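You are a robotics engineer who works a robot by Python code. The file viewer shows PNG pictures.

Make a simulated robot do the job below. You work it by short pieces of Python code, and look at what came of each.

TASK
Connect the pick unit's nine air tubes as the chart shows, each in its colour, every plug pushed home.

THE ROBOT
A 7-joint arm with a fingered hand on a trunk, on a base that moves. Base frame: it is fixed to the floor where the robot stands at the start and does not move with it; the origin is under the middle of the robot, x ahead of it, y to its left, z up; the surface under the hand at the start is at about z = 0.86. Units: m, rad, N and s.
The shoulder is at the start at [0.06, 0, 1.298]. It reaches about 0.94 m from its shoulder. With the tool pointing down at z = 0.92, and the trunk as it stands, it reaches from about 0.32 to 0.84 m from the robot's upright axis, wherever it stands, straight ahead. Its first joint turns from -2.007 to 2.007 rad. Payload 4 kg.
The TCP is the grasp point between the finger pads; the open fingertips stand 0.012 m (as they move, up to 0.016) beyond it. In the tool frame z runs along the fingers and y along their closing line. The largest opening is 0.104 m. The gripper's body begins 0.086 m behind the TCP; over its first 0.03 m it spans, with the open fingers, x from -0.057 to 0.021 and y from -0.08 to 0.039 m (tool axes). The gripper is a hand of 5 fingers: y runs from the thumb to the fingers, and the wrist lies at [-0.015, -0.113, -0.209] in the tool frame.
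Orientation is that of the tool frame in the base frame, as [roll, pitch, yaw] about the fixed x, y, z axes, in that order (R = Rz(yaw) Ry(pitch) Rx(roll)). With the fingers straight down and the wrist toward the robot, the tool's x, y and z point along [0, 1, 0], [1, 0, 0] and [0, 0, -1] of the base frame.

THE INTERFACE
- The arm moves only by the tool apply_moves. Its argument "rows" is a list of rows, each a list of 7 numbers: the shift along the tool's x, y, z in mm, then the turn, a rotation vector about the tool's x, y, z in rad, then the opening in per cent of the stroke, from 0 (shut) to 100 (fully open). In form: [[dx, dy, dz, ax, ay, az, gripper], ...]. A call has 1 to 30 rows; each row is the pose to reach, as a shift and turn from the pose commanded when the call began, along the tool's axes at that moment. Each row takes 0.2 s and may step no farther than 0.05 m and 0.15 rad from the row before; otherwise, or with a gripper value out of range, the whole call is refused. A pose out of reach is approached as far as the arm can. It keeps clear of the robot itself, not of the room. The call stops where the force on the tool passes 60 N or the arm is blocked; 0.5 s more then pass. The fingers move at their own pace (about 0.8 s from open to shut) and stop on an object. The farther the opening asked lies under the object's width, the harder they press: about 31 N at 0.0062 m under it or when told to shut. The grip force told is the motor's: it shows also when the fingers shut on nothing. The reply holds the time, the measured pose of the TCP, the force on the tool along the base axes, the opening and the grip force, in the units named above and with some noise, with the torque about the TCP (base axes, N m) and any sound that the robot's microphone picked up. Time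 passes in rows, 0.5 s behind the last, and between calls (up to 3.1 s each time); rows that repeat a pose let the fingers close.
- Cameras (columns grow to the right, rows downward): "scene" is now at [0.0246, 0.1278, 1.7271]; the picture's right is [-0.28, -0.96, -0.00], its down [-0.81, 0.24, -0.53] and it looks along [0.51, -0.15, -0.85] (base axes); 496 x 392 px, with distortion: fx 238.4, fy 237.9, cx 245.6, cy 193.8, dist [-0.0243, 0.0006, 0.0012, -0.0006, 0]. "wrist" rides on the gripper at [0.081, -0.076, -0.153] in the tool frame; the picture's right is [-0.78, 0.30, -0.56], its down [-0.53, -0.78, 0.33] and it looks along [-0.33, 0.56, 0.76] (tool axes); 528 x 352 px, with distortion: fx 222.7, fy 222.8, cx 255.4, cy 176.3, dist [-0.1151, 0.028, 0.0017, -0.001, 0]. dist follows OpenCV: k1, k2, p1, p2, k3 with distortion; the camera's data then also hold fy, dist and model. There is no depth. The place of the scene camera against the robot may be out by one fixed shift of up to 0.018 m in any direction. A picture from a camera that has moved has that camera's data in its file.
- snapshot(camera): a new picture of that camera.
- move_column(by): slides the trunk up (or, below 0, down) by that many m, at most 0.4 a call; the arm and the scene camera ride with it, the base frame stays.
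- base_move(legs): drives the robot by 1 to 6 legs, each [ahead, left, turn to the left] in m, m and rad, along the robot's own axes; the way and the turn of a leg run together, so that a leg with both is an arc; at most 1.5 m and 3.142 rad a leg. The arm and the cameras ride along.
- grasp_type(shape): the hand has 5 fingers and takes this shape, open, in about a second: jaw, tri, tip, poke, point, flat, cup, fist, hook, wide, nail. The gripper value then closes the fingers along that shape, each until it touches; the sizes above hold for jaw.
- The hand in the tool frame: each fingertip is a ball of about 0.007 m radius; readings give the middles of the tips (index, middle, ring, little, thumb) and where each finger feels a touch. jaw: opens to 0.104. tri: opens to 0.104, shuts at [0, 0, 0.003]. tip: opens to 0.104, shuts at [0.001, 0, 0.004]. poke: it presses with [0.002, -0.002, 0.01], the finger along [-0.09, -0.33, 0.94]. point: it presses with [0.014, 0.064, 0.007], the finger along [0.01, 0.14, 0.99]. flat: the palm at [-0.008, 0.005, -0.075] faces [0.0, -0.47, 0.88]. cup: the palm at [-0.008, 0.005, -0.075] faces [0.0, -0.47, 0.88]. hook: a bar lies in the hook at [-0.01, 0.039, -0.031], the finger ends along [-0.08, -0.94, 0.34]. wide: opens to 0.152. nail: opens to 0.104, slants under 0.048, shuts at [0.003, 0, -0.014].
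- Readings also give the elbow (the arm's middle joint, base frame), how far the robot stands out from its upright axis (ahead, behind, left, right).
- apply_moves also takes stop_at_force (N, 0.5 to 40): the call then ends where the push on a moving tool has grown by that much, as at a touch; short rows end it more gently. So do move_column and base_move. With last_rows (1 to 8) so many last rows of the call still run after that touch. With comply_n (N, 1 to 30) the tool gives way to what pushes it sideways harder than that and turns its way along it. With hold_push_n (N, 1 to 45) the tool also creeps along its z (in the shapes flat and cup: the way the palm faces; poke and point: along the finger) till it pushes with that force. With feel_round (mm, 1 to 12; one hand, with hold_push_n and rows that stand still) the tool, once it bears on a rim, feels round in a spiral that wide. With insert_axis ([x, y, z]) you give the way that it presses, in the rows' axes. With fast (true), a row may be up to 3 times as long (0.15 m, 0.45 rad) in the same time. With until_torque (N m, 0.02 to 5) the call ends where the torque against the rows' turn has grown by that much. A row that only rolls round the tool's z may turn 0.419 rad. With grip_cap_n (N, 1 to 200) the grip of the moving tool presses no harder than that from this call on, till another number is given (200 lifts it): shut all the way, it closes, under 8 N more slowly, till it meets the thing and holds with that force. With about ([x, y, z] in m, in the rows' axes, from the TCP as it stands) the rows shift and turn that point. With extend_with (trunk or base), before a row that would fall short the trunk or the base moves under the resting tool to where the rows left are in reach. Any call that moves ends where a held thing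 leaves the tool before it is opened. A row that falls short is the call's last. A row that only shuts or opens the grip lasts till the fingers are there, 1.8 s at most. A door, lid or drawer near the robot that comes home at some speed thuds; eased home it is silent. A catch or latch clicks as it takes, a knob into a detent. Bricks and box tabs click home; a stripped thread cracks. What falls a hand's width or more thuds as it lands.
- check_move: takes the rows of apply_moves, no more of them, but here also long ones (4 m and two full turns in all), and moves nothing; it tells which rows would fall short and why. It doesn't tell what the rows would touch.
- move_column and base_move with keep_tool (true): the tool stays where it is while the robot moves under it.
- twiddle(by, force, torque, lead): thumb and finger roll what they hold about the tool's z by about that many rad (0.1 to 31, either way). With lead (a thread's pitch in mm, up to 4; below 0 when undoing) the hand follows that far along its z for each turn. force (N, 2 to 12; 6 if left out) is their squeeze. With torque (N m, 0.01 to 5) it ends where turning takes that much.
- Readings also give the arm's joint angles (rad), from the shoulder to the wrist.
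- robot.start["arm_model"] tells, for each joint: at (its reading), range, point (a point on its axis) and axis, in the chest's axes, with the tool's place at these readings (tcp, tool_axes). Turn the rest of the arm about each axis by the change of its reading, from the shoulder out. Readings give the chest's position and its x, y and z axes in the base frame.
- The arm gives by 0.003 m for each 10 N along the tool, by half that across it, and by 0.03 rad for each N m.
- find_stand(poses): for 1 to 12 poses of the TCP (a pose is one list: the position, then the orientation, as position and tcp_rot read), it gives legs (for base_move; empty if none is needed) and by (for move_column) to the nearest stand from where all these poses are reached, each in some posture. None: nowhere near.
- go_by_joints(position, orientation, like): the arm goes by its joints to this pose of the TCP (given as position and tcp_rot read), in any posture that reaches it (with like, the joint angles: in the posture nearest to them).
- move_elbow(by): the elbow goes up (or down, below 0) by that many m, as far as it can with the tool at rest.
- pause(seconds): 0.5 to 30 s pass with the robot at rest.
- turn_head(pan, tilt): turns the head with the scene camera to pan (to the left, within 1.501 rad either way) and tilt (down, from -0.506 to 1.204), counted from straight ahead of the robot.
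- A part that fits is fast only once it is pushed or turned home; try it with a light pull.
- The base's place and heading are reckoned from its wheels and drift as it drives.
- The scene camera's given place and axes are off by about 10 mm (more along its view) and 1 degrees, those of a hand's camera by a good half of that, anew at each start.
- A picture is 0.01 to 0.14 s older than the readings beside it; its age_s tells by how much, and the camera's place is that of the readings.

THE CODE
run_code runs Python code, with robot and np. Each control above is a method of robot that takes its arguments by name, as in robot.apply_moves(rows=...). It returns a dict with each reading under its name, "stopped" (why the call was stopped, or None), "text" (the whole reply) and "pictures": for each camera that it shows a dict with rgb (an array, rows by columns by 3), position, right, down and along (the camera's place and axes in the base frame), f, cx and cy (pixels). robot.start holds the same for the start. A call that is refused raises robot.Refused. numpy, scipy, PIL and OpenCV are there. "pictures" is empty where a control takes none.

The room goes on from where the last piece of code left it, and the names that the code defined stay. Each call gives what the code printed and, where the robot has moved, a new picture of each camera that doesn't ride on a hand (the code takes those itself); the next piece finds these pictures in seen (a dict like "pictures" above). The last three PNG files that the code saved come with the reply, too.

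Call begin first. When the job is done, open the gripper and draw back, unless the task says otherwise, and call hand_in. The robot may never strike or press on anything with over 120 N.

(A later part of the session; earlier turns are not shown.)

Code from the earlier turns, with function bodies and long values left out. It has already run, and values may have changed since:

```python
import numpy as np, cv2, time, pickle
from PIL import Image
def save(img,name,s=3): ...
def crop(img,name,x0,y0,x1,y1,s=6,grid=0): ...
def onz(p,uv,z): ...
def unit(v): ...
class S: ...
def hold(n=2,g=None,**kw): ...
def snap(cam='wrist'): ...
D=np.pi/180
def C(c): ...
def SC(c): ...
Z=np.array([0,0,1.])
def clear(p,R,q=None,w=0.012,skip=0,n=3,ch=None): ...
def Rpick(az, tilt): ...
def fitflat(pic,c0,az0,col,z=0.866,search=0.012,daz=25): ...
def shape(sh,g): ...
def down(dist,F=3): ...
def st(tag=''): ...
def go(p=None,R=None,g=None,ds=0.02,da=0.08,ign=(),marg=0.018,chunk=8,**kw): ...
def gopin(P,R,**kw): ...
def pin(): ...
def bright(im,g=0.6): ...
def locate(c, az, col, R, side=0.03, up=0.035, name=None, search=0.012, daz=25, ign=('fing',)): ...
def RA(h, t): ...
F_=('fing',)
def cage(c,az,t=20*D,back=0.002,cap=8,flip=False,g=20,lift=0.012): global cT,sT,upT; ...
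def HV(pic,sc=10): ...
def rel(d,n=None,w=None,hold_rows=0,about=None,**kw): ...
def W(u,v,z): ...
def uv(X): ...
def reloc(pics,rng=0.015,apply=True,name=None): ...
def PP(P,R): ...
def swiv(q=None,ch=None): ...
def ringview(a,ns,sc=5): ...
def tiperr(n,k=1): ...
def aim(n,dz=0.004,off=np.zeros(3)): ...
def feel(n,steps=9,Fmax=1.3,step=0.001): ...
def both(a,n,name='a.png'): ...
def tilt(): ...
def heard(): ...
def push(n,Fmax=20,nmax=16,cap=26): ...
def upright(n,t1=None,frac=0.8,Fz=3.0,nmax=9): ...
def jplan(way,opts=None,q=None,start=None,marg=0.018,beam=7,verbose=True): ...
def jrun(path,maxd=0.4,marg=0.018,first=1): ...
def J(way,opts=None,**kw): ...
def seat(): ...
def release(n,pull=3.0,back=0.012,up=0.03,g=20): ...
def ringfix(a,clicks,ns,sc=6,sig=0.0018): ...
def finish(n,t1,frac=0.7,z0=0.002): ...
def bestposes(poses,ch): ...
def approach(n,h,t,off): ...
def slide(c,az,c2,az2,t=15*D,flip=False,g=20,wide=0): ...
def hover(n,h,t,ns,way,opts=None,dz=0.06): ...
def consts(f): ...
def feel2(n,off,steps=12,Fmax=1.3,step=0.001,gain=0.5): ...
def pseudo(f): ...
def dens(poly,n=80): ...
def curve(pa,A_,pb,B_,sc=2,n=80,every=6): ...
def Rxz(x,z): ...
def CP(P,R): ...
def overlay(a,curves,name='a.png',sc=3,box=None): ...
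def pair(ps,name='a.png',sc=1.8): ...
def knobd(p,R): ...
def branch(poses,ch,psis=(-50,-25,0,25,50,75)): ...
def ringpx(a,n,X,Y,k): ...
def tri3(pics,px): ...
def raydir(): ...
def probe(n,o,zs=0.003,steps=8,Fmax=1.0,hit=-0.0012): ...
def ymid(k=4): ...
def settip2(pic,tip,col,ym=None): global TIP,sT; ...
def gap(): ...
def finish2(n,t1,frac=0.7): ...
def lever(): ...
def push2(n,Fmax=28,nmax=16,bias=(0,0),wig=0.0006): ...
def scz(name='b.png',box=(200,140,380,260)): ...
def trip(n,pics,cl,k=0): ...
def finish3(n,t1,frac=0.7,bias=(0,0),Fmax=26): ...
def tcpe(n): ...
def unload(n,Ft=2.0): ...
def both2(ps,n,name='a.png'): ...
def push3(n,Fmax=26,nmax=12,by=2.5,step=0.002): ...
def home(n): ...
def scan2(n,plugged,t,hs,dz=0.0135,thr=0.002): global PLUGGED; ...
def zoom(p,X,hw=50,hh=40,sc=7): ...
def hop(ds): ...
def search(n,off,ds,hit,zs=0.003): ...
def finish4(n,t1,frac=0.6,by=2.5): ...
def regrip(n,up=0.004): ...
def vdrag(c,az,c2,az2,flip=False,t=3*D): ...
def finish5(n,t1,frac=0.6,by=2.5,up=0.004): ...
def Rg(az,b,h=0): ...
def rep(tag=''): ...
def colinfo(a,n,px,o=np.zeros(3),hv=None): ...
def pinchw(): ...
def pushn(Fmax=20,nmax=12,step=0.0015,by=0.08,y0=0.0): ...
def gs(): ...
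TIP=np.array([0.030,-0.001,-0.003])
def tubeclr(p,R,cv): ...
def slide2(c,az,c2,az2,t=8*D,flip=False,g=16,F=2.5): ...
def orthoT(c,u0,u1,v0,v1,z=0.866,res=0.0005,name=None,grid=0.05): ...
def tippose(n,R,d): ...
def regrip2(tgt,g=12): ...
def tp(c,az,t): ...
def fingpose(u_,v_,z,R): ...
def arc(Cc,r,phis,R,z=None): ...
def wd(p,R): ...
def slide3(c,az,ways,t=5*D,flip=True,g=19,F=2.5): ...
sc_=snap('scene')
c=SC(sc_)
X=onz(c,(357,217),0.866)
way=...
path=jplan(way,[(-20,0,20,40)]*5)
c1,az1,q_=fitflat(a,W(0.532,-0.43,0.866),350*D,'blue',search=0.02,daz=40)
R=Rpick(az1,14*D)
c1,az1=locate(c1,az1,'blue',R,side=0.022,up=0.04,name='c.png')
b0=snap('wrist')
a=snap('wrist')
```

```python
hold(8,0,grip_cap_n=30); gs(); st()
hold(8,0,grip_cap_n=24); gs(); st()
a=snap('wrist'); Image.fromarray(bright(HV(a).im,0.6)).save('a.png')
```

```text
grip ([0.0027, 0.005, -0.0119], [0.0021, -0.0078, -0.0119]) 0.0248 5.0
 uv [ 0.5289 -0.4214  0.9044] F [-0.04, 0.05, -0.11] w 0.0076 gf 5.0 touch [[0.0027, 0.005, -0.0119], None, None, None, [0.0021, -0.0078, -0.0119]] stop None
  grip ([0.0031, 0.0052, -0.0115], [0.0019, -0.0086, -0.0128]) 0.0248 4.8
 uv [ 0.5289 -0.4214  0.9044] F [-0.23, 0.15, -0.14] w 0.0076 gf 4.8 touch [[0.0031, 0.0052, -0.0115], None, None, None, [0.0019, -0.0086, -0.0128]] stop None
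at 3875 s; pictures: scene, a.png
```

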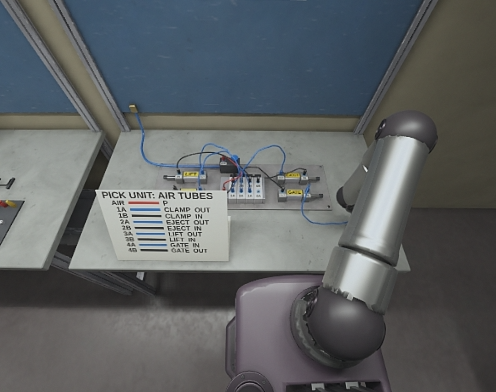

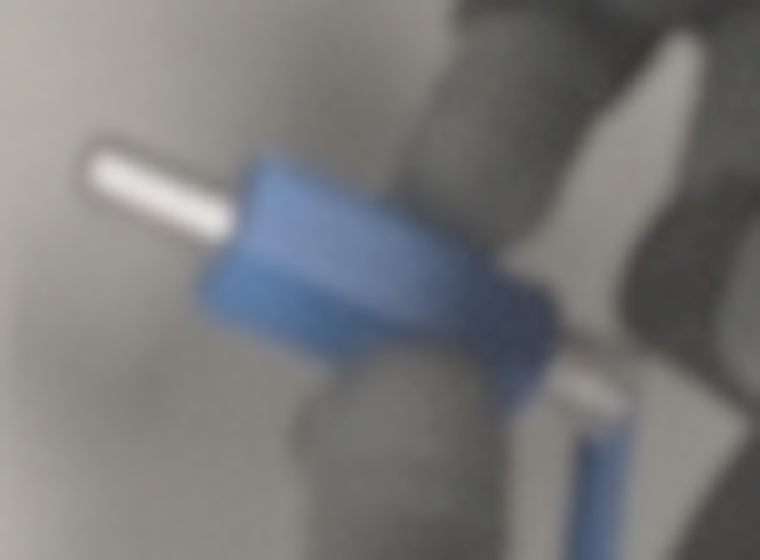

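```python
gopin(np.r_[pin()[:2],0.874],S.R,ign=F_); hold(2); st()
hold(5,4,grip_cap_n=15); gs(); st()
hold(8,0,grip_cap_n=15); gs(); st()
hold(6,0,grip_cap_n=22); gs(); st()
a=snap('wrist'); Image.fromarray(bright(HV(a).im,0.6)).save('a.png')
```

```text
uv [ 0.5285 -0.4224  0.8577] F [-0.25, 0.08, -0.15] w 0.0076 gf 4.7 touch [[0.0033, 0.0046, -0.0127], None, None, None, [0.002, -0.0078, -0.0108]] stop None
  grip ([0.0035, 0.0049, -0.011], [0.0016, -0.0085, -0.0115]) 0.0248 5.1
 uv [ 0.5284 -0.4224  0.8578] F [0.15, 0.16, -0.22] w 0.0076 gf 5.1 touch [[0.0035, 0.0049, -0.011], None, None, None, [0.0016, -0.0085, -0.0115]] stop None
  grip ([0.002, 0.0048, -0.011], [0.0017, -0.0072, -0.0119]) 0.0248 4.4
 uv [ 0.5284 -0.4224  0.8578] F [0.13, 0.05, 0.11] w 0.0076 gf 4.4 touch [[0.002, 0.0048, -0.011], None, None, None, [0.0017, -0.0072, -0.0119]] stop None
  grip ([0.0031, 0.0054, -0.0111], [0.0022, -0.0075, -0.0122]) 0.0248 5.4
 uv [ 0.5284 -0.4224  0.8578] F [-0.1, -0.15, -0.24] w 0.0076 gf 5.4 touch [[0.0031, 0.0054, -0.0111], None, None, None, [0.0022, -0.0075, -0.0122]] stop None
at 3881 s; pictures: scene, a.png
```

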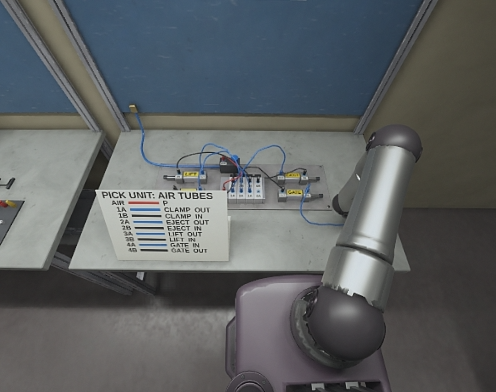

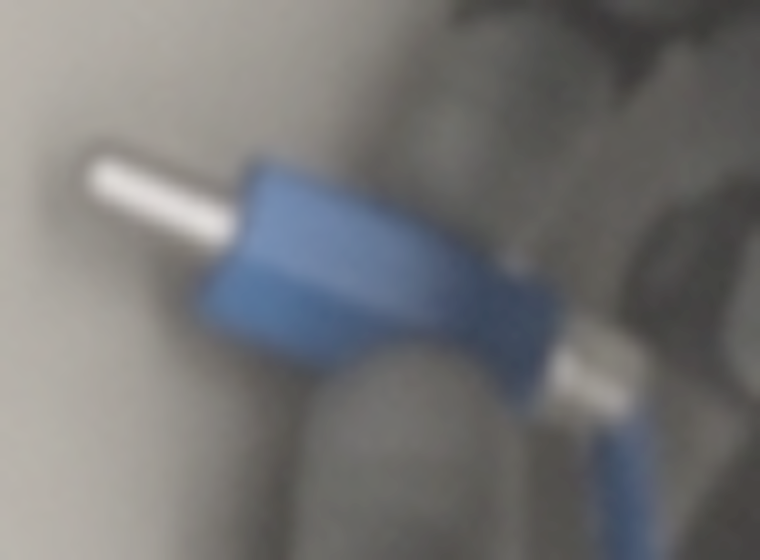

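```python
down(0.008,2); hold(5,20); rel(Z*0.015,3); rel(Z*0.02,3)
c1,az1=locate(c1,az1,'blue',Rpick(az1,14*D),side=0.022,up=0.04,name='c.png')
cage(c1,az1,t=15*D,back=0.0035); b0=snap('wrist')
seat(); hold(1,0,grip_cap_n=22); gopin(pin()+Z*0.02,S.R,ign=F_); hold(3); gs()
a=snap('wrist'); Image.fromarray(np.hstack([bright(HV(p).im,0.6) for p in (b0,a)])).save('a.png')
```

```text
down: z 0.8534 stopped [[0.0031, 0.0058, -0.0123], None, None, None, [0.0025, -0.0073, -0.011]]
plug uv [ 0.5332 -0.4217  0.866 ] az 344.3 q 0.76
down: z 0.8541 stopped None
  pin z 0.8685822693696517 [[-0.0028, 0.0135, -0.0076], None, None, None, [-0.0021, -0.0203, -0.0086]]
shut uv [ 0.5322 -0.4199  0.852 ] F [0.21, -0.02, 2.92] w 0.0099 gf 4.5 touch [[0.0023, 0.0078, -0.0116], None, None, None, [0.0029, -0.0084, -0.013]] stop None
up uv [ 0.5338 -0.4205  0.8617] F [-0.03, -0.27, 0.06] w 0.009 gf 3.5 touch [[0.0033, 0.0055, -0.0126], None, None, None, [0.0024, -0.0077, -0.0131]] stop None
seated uv [ 0.5338 -0.4205  0.8617] F [0.12, -0.24, -0.08] w 0.0071 gf 6.7 touch [[0.0033, 0.0054, -0.0128], None, None, None, [0.0017, -0.0075, -0.0129]] stop None
  grip ([0.0037, 0.0043, -0.0121], [0.0019, -0.0079, -0.0131]) 0.0225 9.9
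at 3904 s; pictures: scene, c.png, a.png
```

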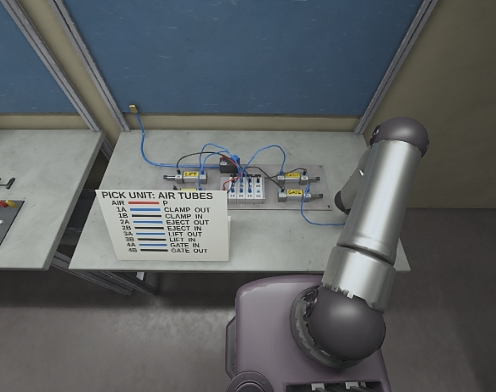

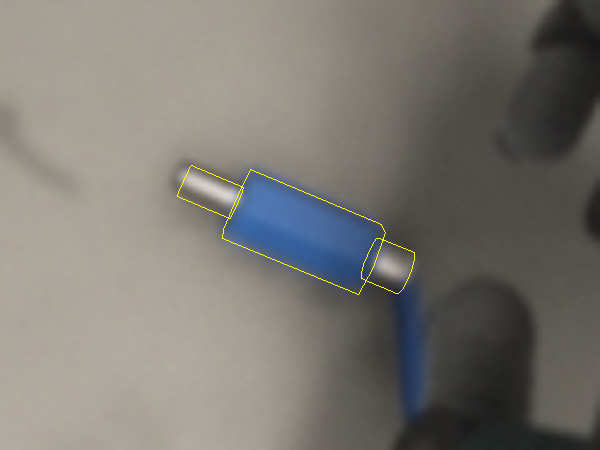

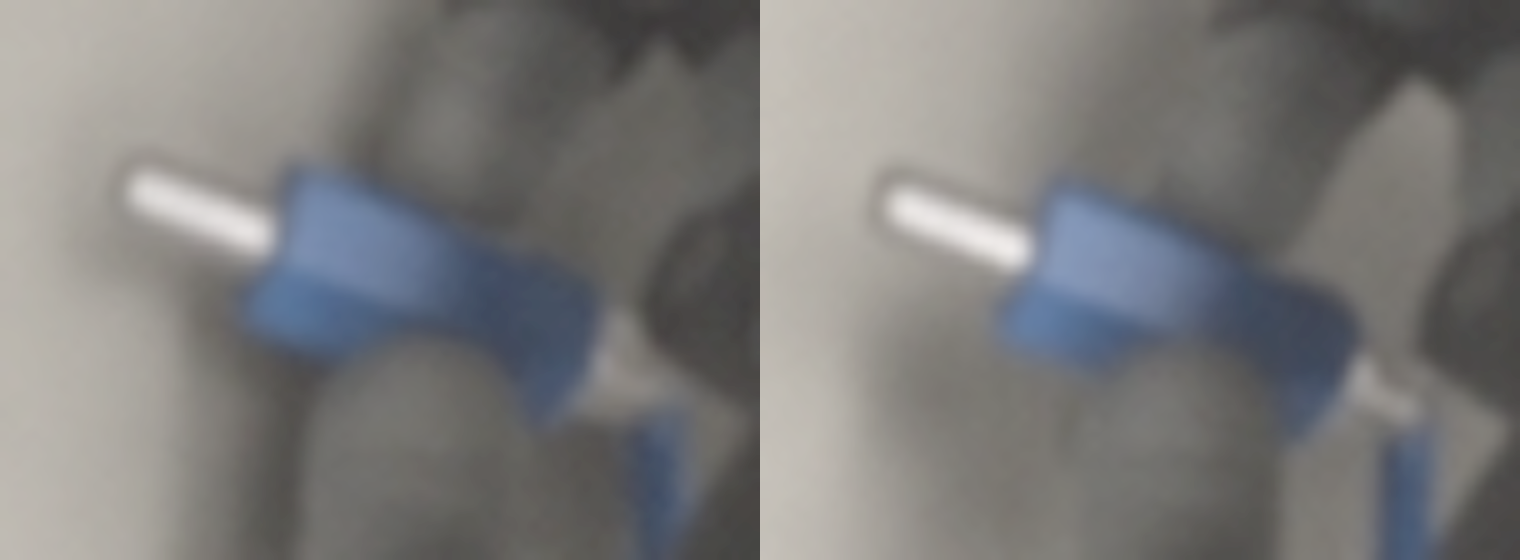

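```python
settip2(a,(120,200),(668,410))
way=[PP(W(0.545,-0.40,0.98),Rpick(350*D,10*D)),PP(W(0.58,-0.35,1.12),Rpick(20*D,5*D)),PP(W(0.61,-0.29,1.22),Rg(70,10,0))]
J(way,[(0,10)]*3); st(); gs()
a=snap('wrist'); sc_=snap('scene'); save(sc_['rgb'],'b.png',2.5); save(a['rgb'],'c.png',2)
```

```text
ym -0.0016 TIP [ 0.0251 -0.0013 -0.0001] theta 65.2 len 0.0449 axis z -0.0103
plan psi [-1.  0.  0. 10.] clr (0.106, 'self', '', 0) lim 0.64 q1 [ 0.8   0.45  0.41  2.    0.38 -0.09 -0.5 ]
 uv [ 0.6115 -0.2931  1.2048] F [1.0, -0.7, -0.7] w 0.0063 gf 10.1 touch [[0.0027, 0.0055, -0.0097], None, None, None, [0.0041, -0.0071, -0.0109]] stop None
  grip ([0.0027, 0.0055, -0.0097], [0.0041, -0.0071, -0.0109]) 0.0228 10.1
at 3916 s; pictures: scene, b.png, c.png
```

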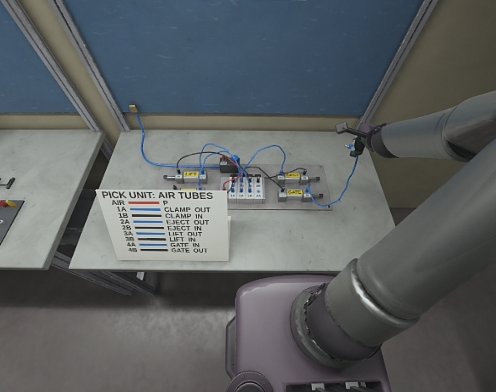

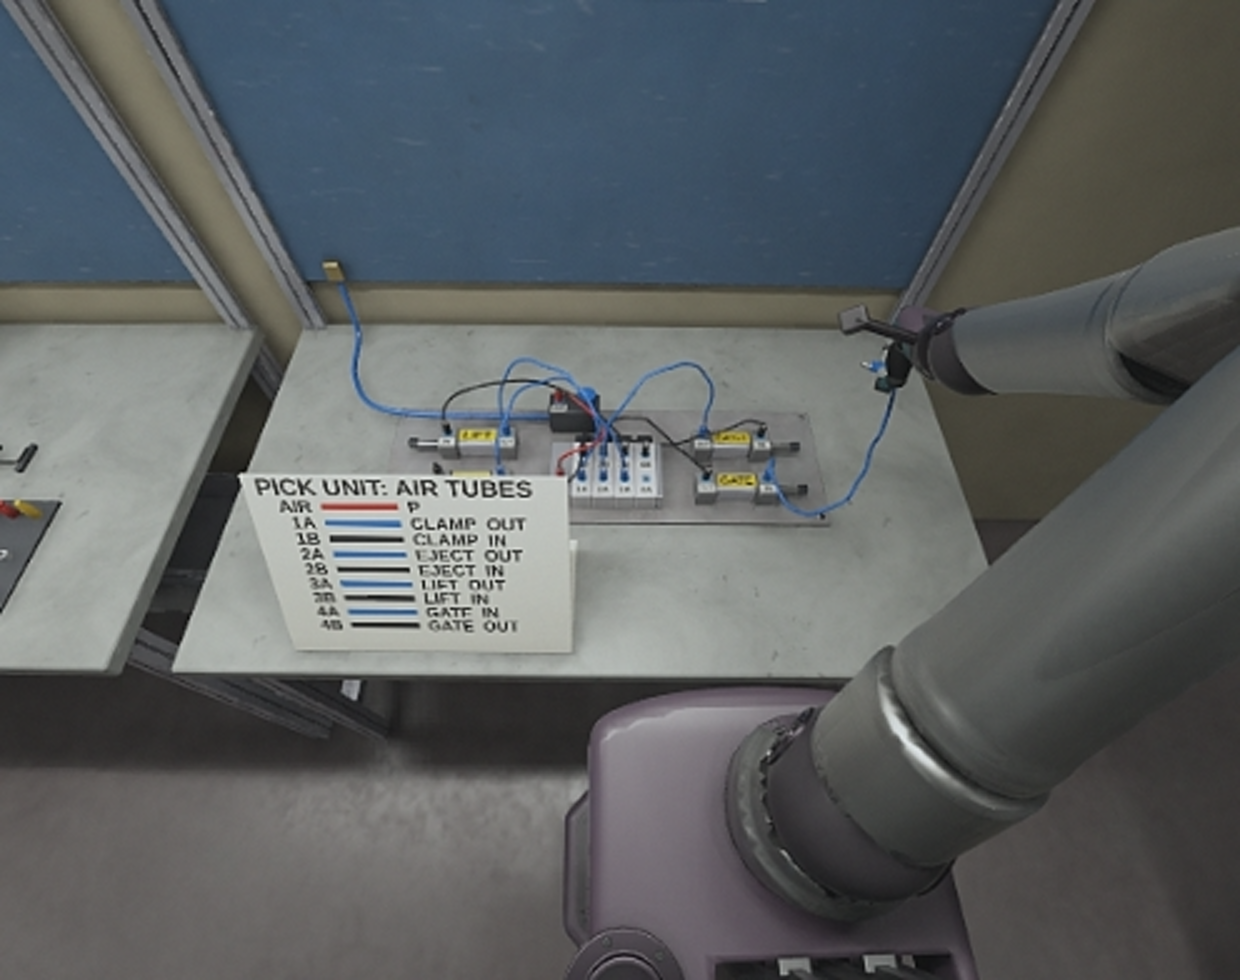

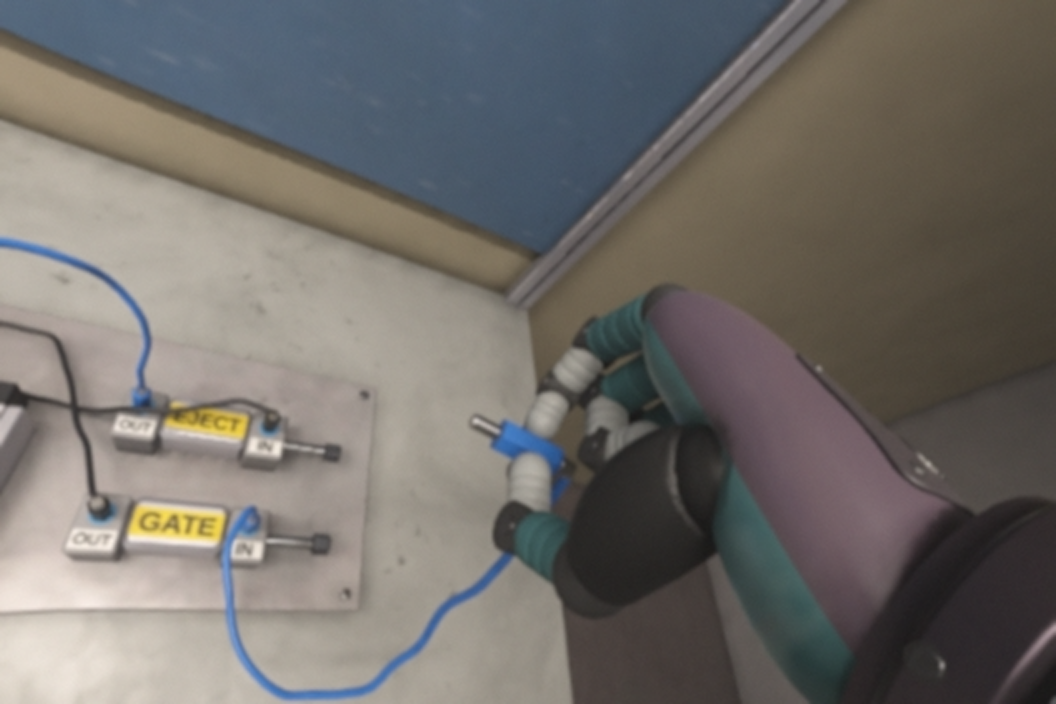

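```python
way=[PP(W(0.68,-0.32,1.22),Rg(120,18,-5)),PP(W(0.77,-0.27,1.21),Rg(165,32,5)),PP(W(0.80,-0.18,1.19),RA(30*D,48*D))]
J(way,[(-10,0,10)]*3); st(); gs()
a=snap('wrist'); sc_=snap('scene'); save(sc_['rgb'],'b.png',2.5); save(a['rgb'],'c.png',2)
```

```text
plan psi [ 9. 10.  0. 10.] clr (0.1068, 'self', '', 18) lim 0.56 q1 [ 0.44  1.24  0.18  0.68 -2.3  -1.43  0.18]
 uv [ 0.8111 -0.1733  1.1822] F [0.1, 0.3, 0.4] w 0.0046 gf 9.9 touch [[0.0021, 0.0037, -0.009], None, None, None, [0.0018, -0.0083, -0.009]] stop None
  grip ([0.0021, 0.0037, -0.009], [0.0018, -0.0083, -0.009]) 0.0206 9.9
at 3927 s; pictures: scene, b.png, c.png
```

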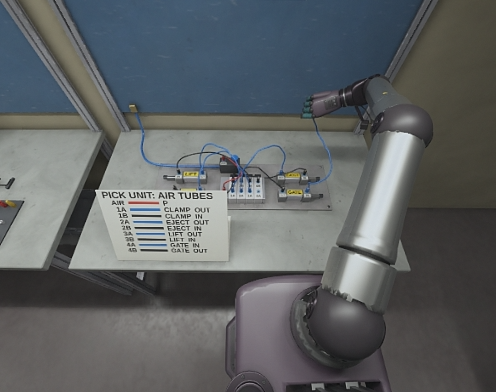

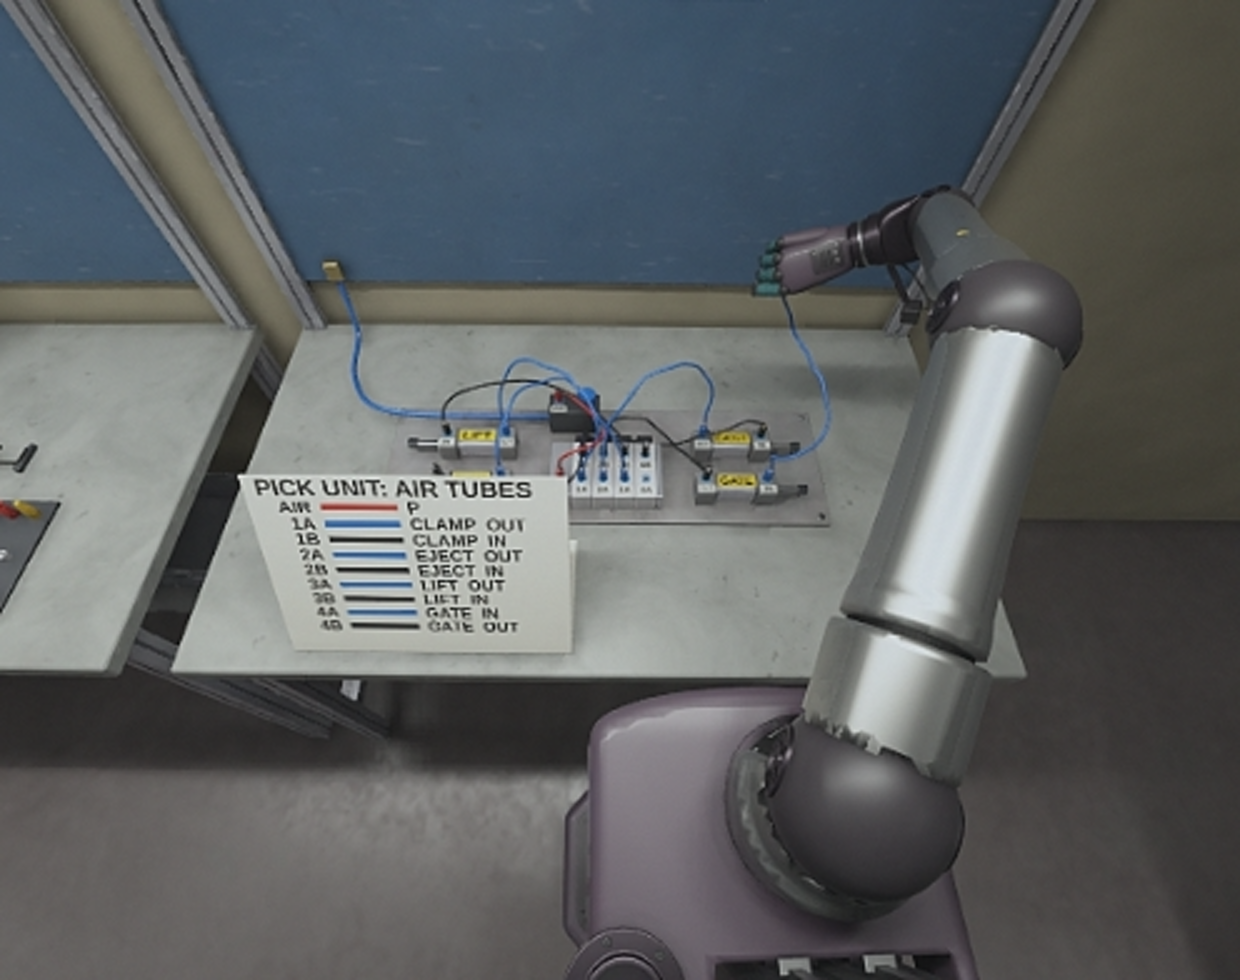

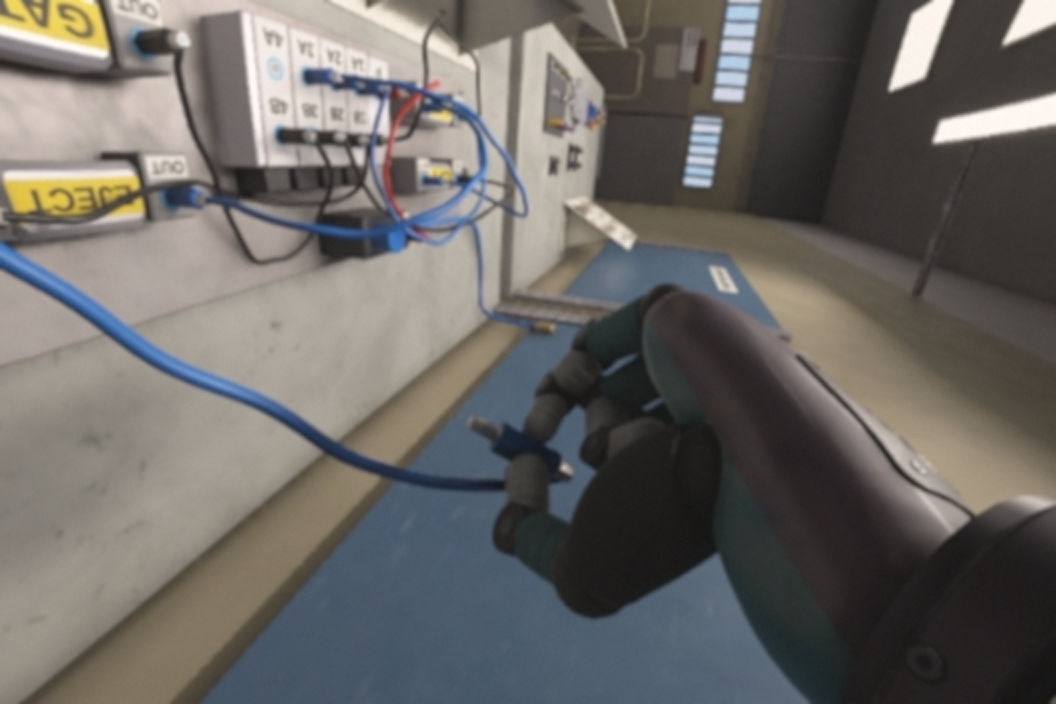

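```python
n='4A'
J([PP(W(0.72,-0.14,1.19),RA(30*D,48*D)),PP(W(0.65,-0.08,1.16),RA(32*D,48*D)),PP(W(0.615,-0.01,1.12),RA(33*D,50*D))],[(0,10),(0,),(0,)])
hold(4); v0=snap('wrist'); st(); gs()
sc_=snap('scene'); crop(sc_['rgb'],'b.png',160,90,400,260,5); save(v0['rgb'],'c.png',2)
Image.fromarray(bright(HV(v0).im,0.6)).save('a.png')
```

```text
plan psi [ 7. 10.  0.  0.] clr (0.1103, 'chart', 'h6', 8) lim 0.61 q1 [ 0.18  0.86  0.    1.75 -1.81 -1.08 -0.51]
 uv [ 0.6255 -0.0026  1.1123] F [0.21, 0.02, -0.31] w 0.0046 gf 9.8 touch [[0.0026, 0.0042, -0.0082], None, None, None, [0.0017, -0.0084, -0.009]] stop None
  grip ([0.0026, 0.0042, -0.0082], [0.0017, -0.0084, -0.009]) 0.0206 9.8
at 3934 s; pictures: scene, b.png, c.png, a.png
```

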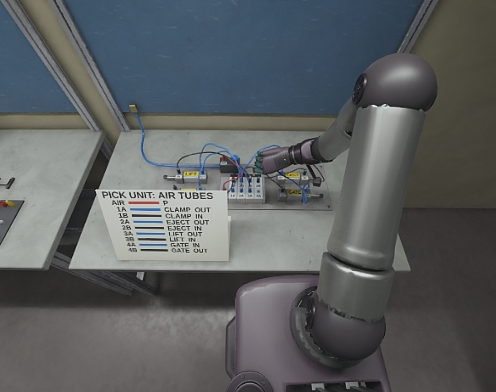

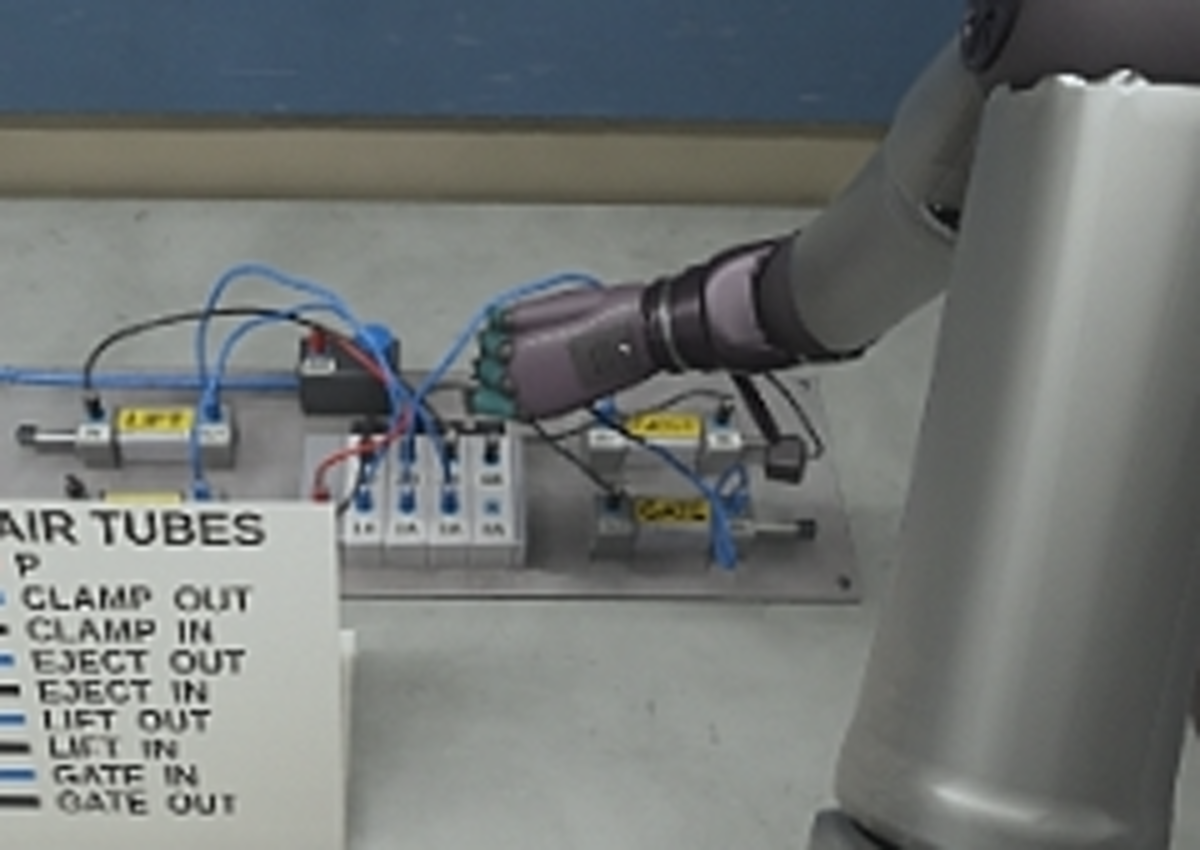

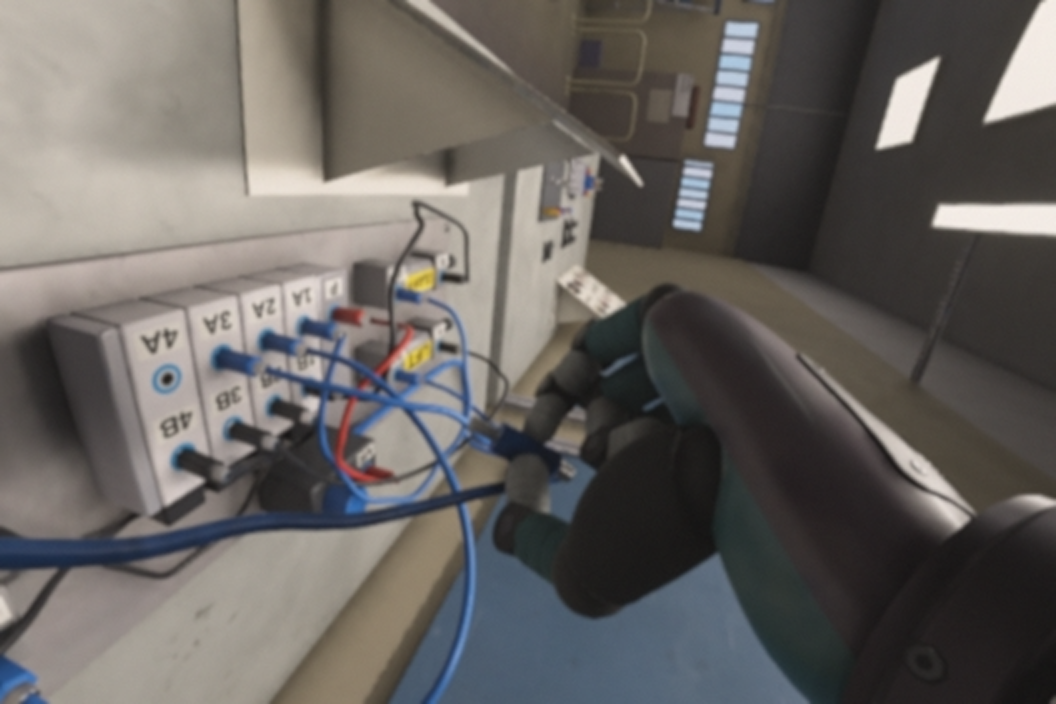

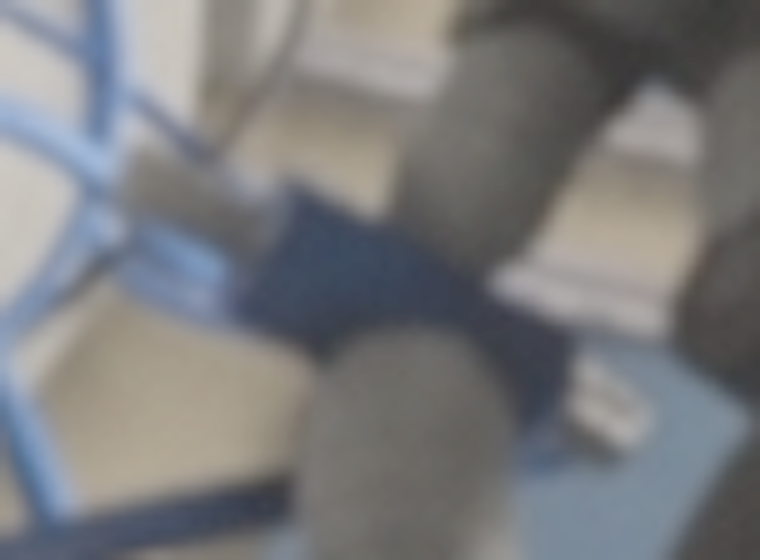

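```python
J([PP(W(0.61,-0.025,1.05),RA(33*D,58*D))],[(0,)])
hold(4); v1=snap('wrist'); st(); gs()
reloc([v0,v1])
sc_=snap('scene'); crop(sc_['rgb'],'b.png',200,130,360,240,7); save(v1['rgb'],'c.png',2)
Image.fromarray(np.hstack([ringview(p,[n],6) for p in (v0,v1)])).save('a.png')
```

```text
plan psi [0. 0.] clr (0.1198, 'chart', 'h6', 0) lim 0.86 q1 [ 0.24  1.08  0.    1.71 -1.68 -1.14 -0.84]
 uv [ 0.6212 -0.0171  1.0449] F [0.23, 0.01, 0.01] w 0.0046 gf 9.8 touch [[0.0009, 0.0048, -0.0087], None, None, None, [0.0018, -0.0075, -0.0088]] stop None
  grip ([0.0009, 0.0048, -0.0087], [0.0018, -0.0075, -0.0088]) 0.0206 9.8
reloc mm,mm,deg [-0.1627  0.5848 -0.0074] score 33.7 [['4A'], ['4A']]
at 3936 s; pictures: scene, b.png, c.png, a.png
```

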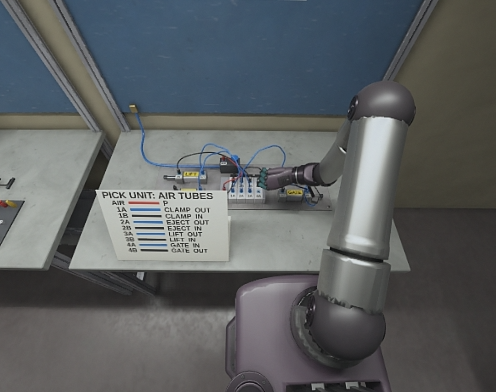

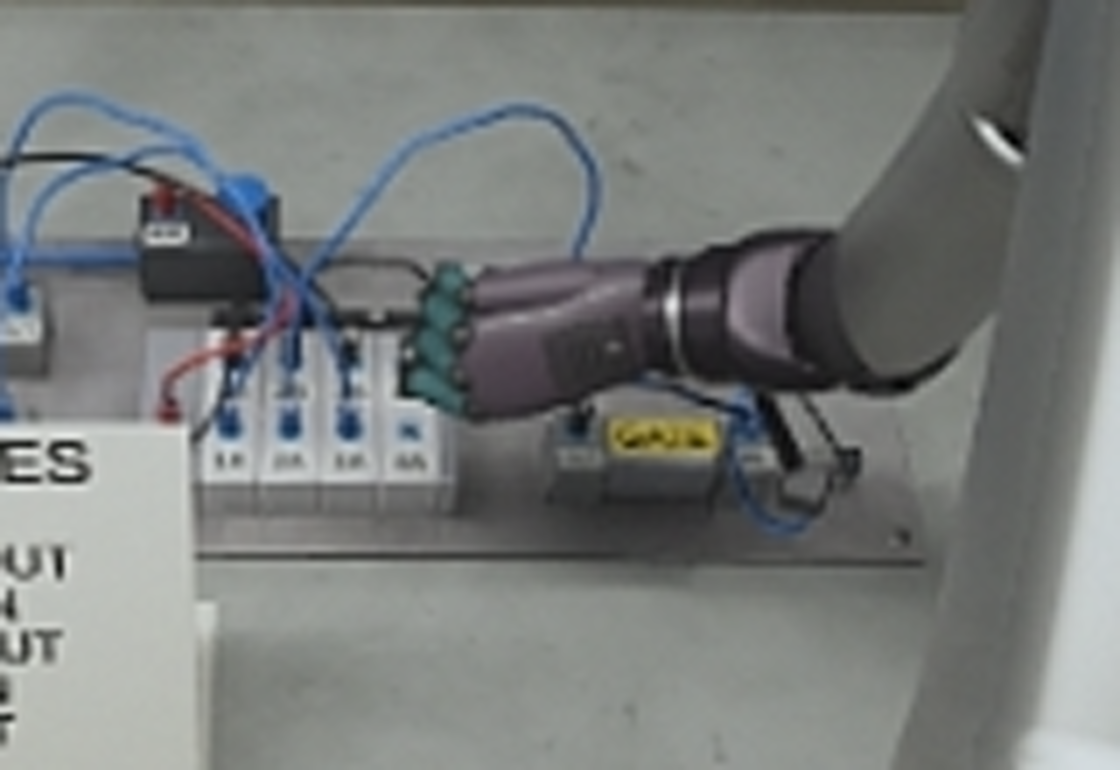

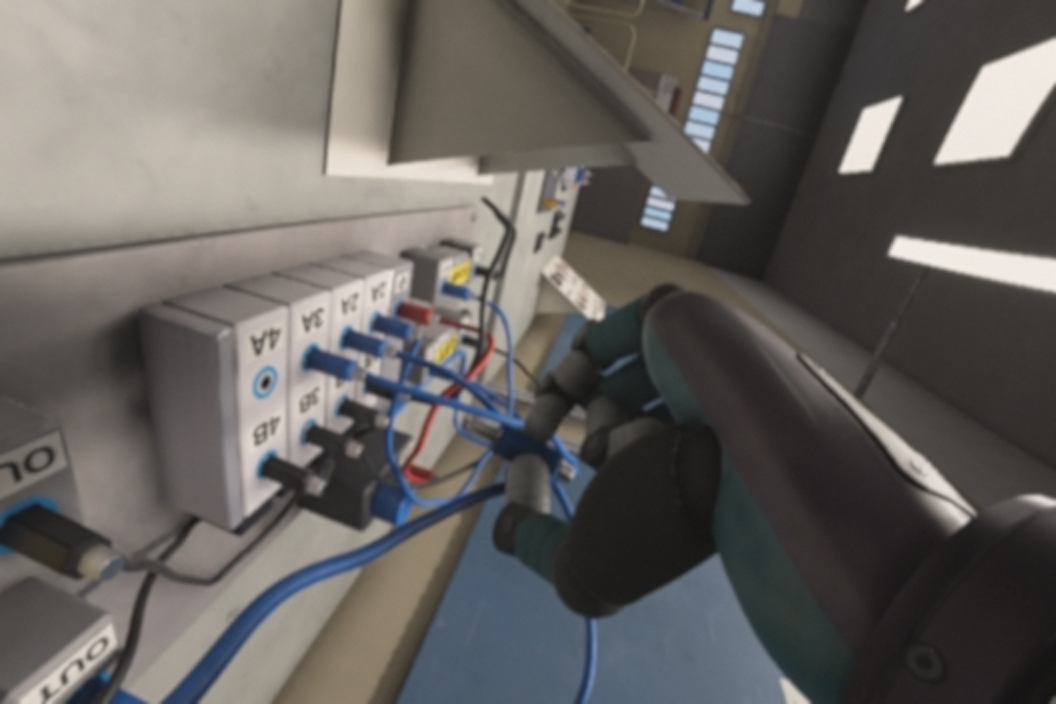

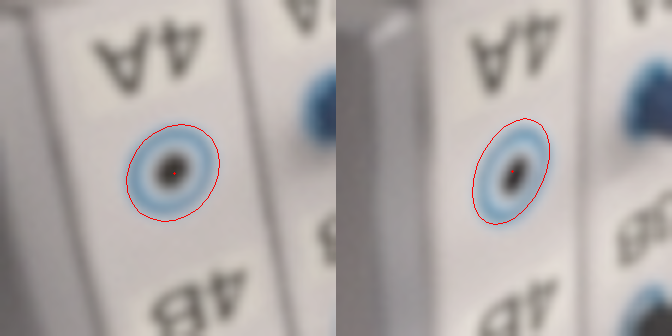

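```python
settip2(v0,(122,176),(642,430))
for h_ in (15,20,25,30,33,40):
    p_,R_=tippose(n,RA(h_*D,72*D),-Z*0.011); print(h_,clear(p_,R_,n=5))
```

```text
ym -0.0025 TIP [ 0.028  -0.0022 -0.0058] theta 77.5 len 0.0451 axis z -0.0114
15 [(-0.0002, 'plug3A', 'h2'), (0.0065, 'manif', 'h3'), (0.0134, 'table', 'h58'), (0.0224, 'gate', 'h18'), (0.0262, 'plug2A', 'h3')]
20 [(0.0024, 'plug3A', 'h2'), (0.0065, 'manif', 'h3'), (0.0134, 'table', 'h58'), (0.0212, 'gate', 'h18'), (0.0251, 'plugGO', 'h18')]
25 [(0.005, 'plug3A', 'h2'), (0.0065, 'manif', 'h3'), (0.0134, 'table', 'h58'), (0.0204, 'gate', 'h18'), (0.0222, 'plugGO', 'h18')]
30 [(0.0065, 'manif', 'h3'), (0.0074, 'plug3A', 'h1'), (0.0134, 'table', 'h58'), (0.0199, 'gate', 'h18'), (0.0202, 'plugGO', 'h18')]
33 [(0.0065, 'manif', 'h3'), (0.0085, 'plug3A', 'h1'), (0.0134, 'table', 'h58'), (0.0193, 'plate', 'h58'), (0.0196, 'plugGO', 'h18')]
40 [(0.0053, 'plate', 'h58'), (0.0065, 'manif', 'h3'), (0.0113, 'plug3A', 'h1'), (0.0134, 'table', 'h58'), (0.018, 'plugGO', 'h19')]
at 3938 s; pictures: scene
```

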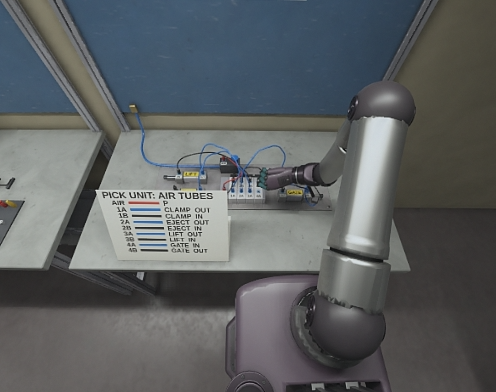

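```python
R=RA(33*D,72*D); hh=unit(R[:,2]*[1,1,0]); yh=R[:,1].copy()
go(*tippose(n,RA(33*D,68*D),-hh*0.025-yh*0.005+Z*0.04),ds=0.012,da=0.05)
hold(5,0,grip_cap_n=24); a=snap('wrist'); st(); gs(); print(swiv()/D)
Image.fromarray(np.hstack([bright(HV(a).dot(TIP,r=2).im,0.6),np.pad(ringview(a,[n],6),((0,224),(0,0),(0,0)))])).save('a.png')
save(a['rgb'],'c.png',2); sc_=snap('scene'); crop(sc_['rgb'],'b.png',200,130,360,240,7)
```

```text
uv [ 0.6303 -0.0152  0.9776] F [0.04, -0.39, -0.01] w 0.0046 gf 10.9 touch [[0.0018, 0.004, -0.0088], None, None, None, [0.002, -0.0083, -0.0082]] stop None
  grip ([0.0018, 0.004, -0.0088], [0.002, -0.0083, -0.0082]) 0.0206 10.9
3.412442315086762
at 3940 s; pictures: scene, a.png, c.png, b.png
```

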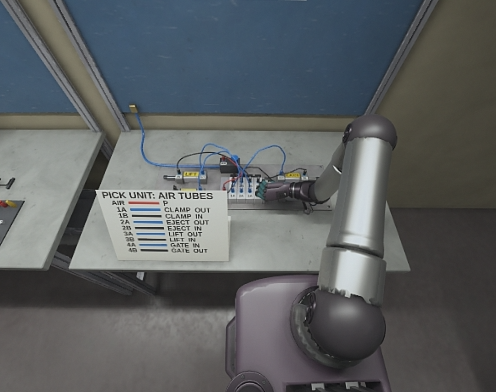

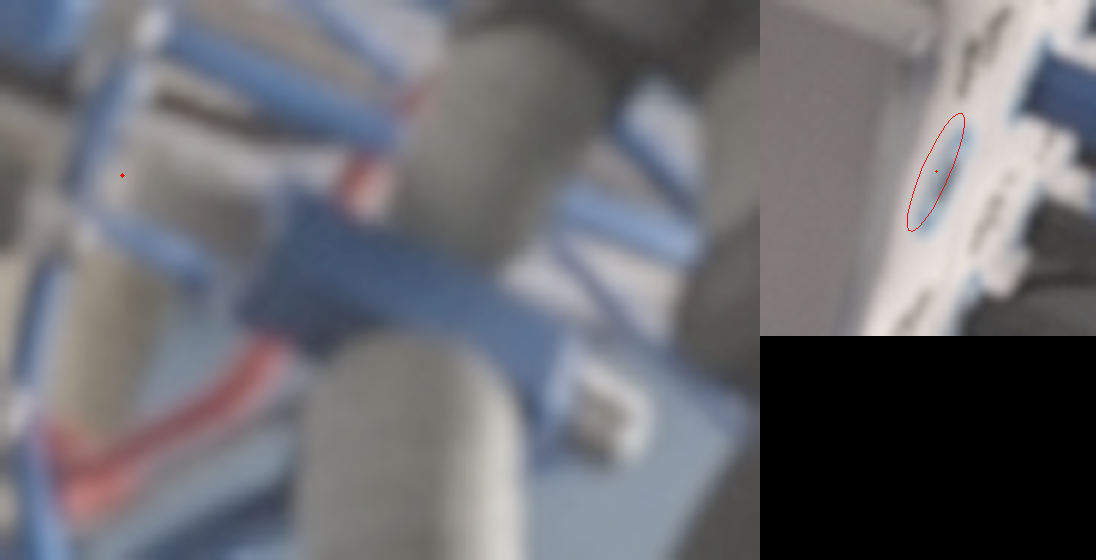

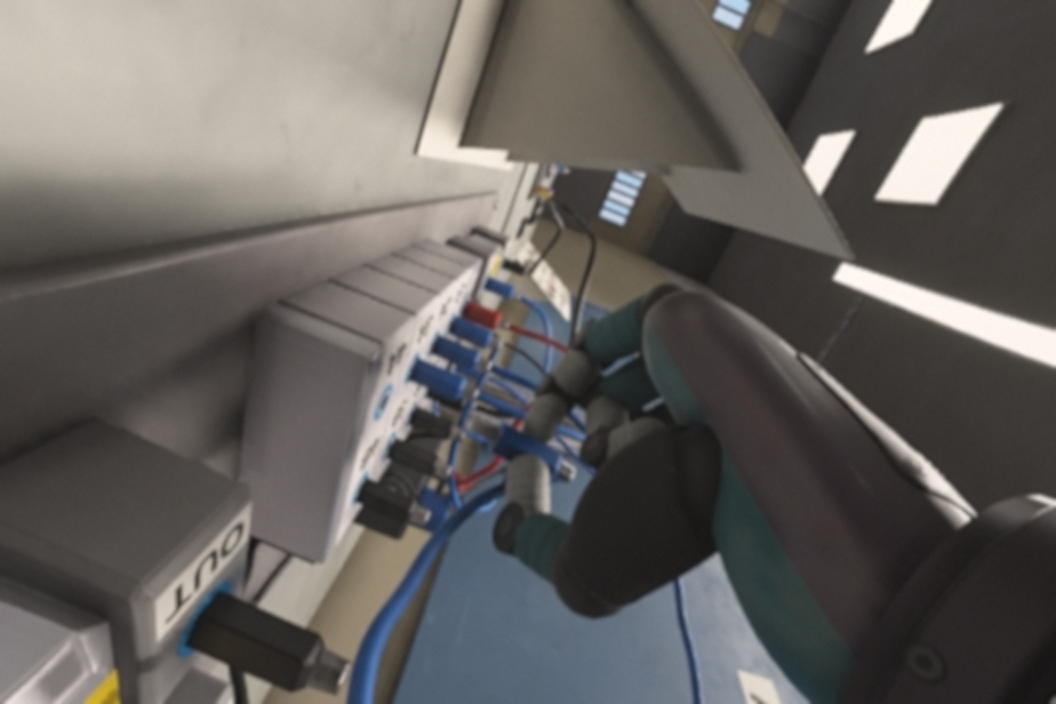

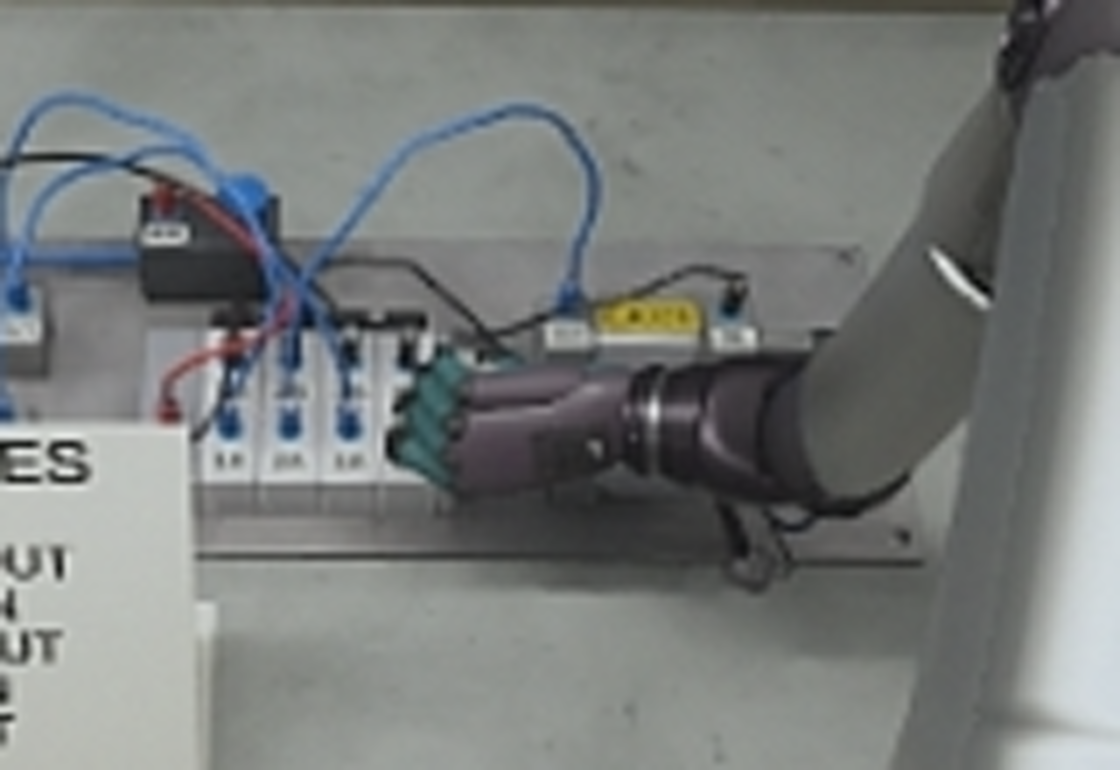

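```python
o3=trip(n,[v0,v1,a],[(171,171),(178,175),(184,178)])
settip2(a,(112,172),(642,430),ym=-0.0022)
off=o3*[1,1,0]; hit=o3[2]-0.0018
R=RA(33*D,72*D)
go(*tippose(n,R,off-hh*0.012-yh*0.004+Z*0.02),ds=0.008,da=0.04,ign=F_,marg=0.014)
a=approach(n,33,72,off-raydir()*0.002+Z*0.003); st(); gs()
save(a['rgb'],'c.png',2)
```

```text
4A off [-1.1 -1.9  1.8] [array([-0. ,  0.4]), array([-0.1, -0.2]), array([ 0.2, -0.3])]
ym -0.0022 TIP [ 0.0285 -0.0019 -0.0049] theta 77.3 len 0.0461 axis z -0.0106
[(0.0177, 'plug3A', 'h1'), (0.0213, 'plugGO', 'h18'), (0.0313, 'manif', 'h3')]
 uv [ 0.6417 -0.0032  0.9528] F [-0.12, 0.11, 0.2] w 0.0046 gf 10.9 touch [[0.0019, 0.004, -0.009], None, None, None, [0.0022, -0.008, -0.0093]] stop None
  grip ([0.0019, 0.004, -0.009], [0.0022, -0.008, -0.0093]) 0.0206 10.9
at 3943 s; pictures: scene, b.png, c.png
```

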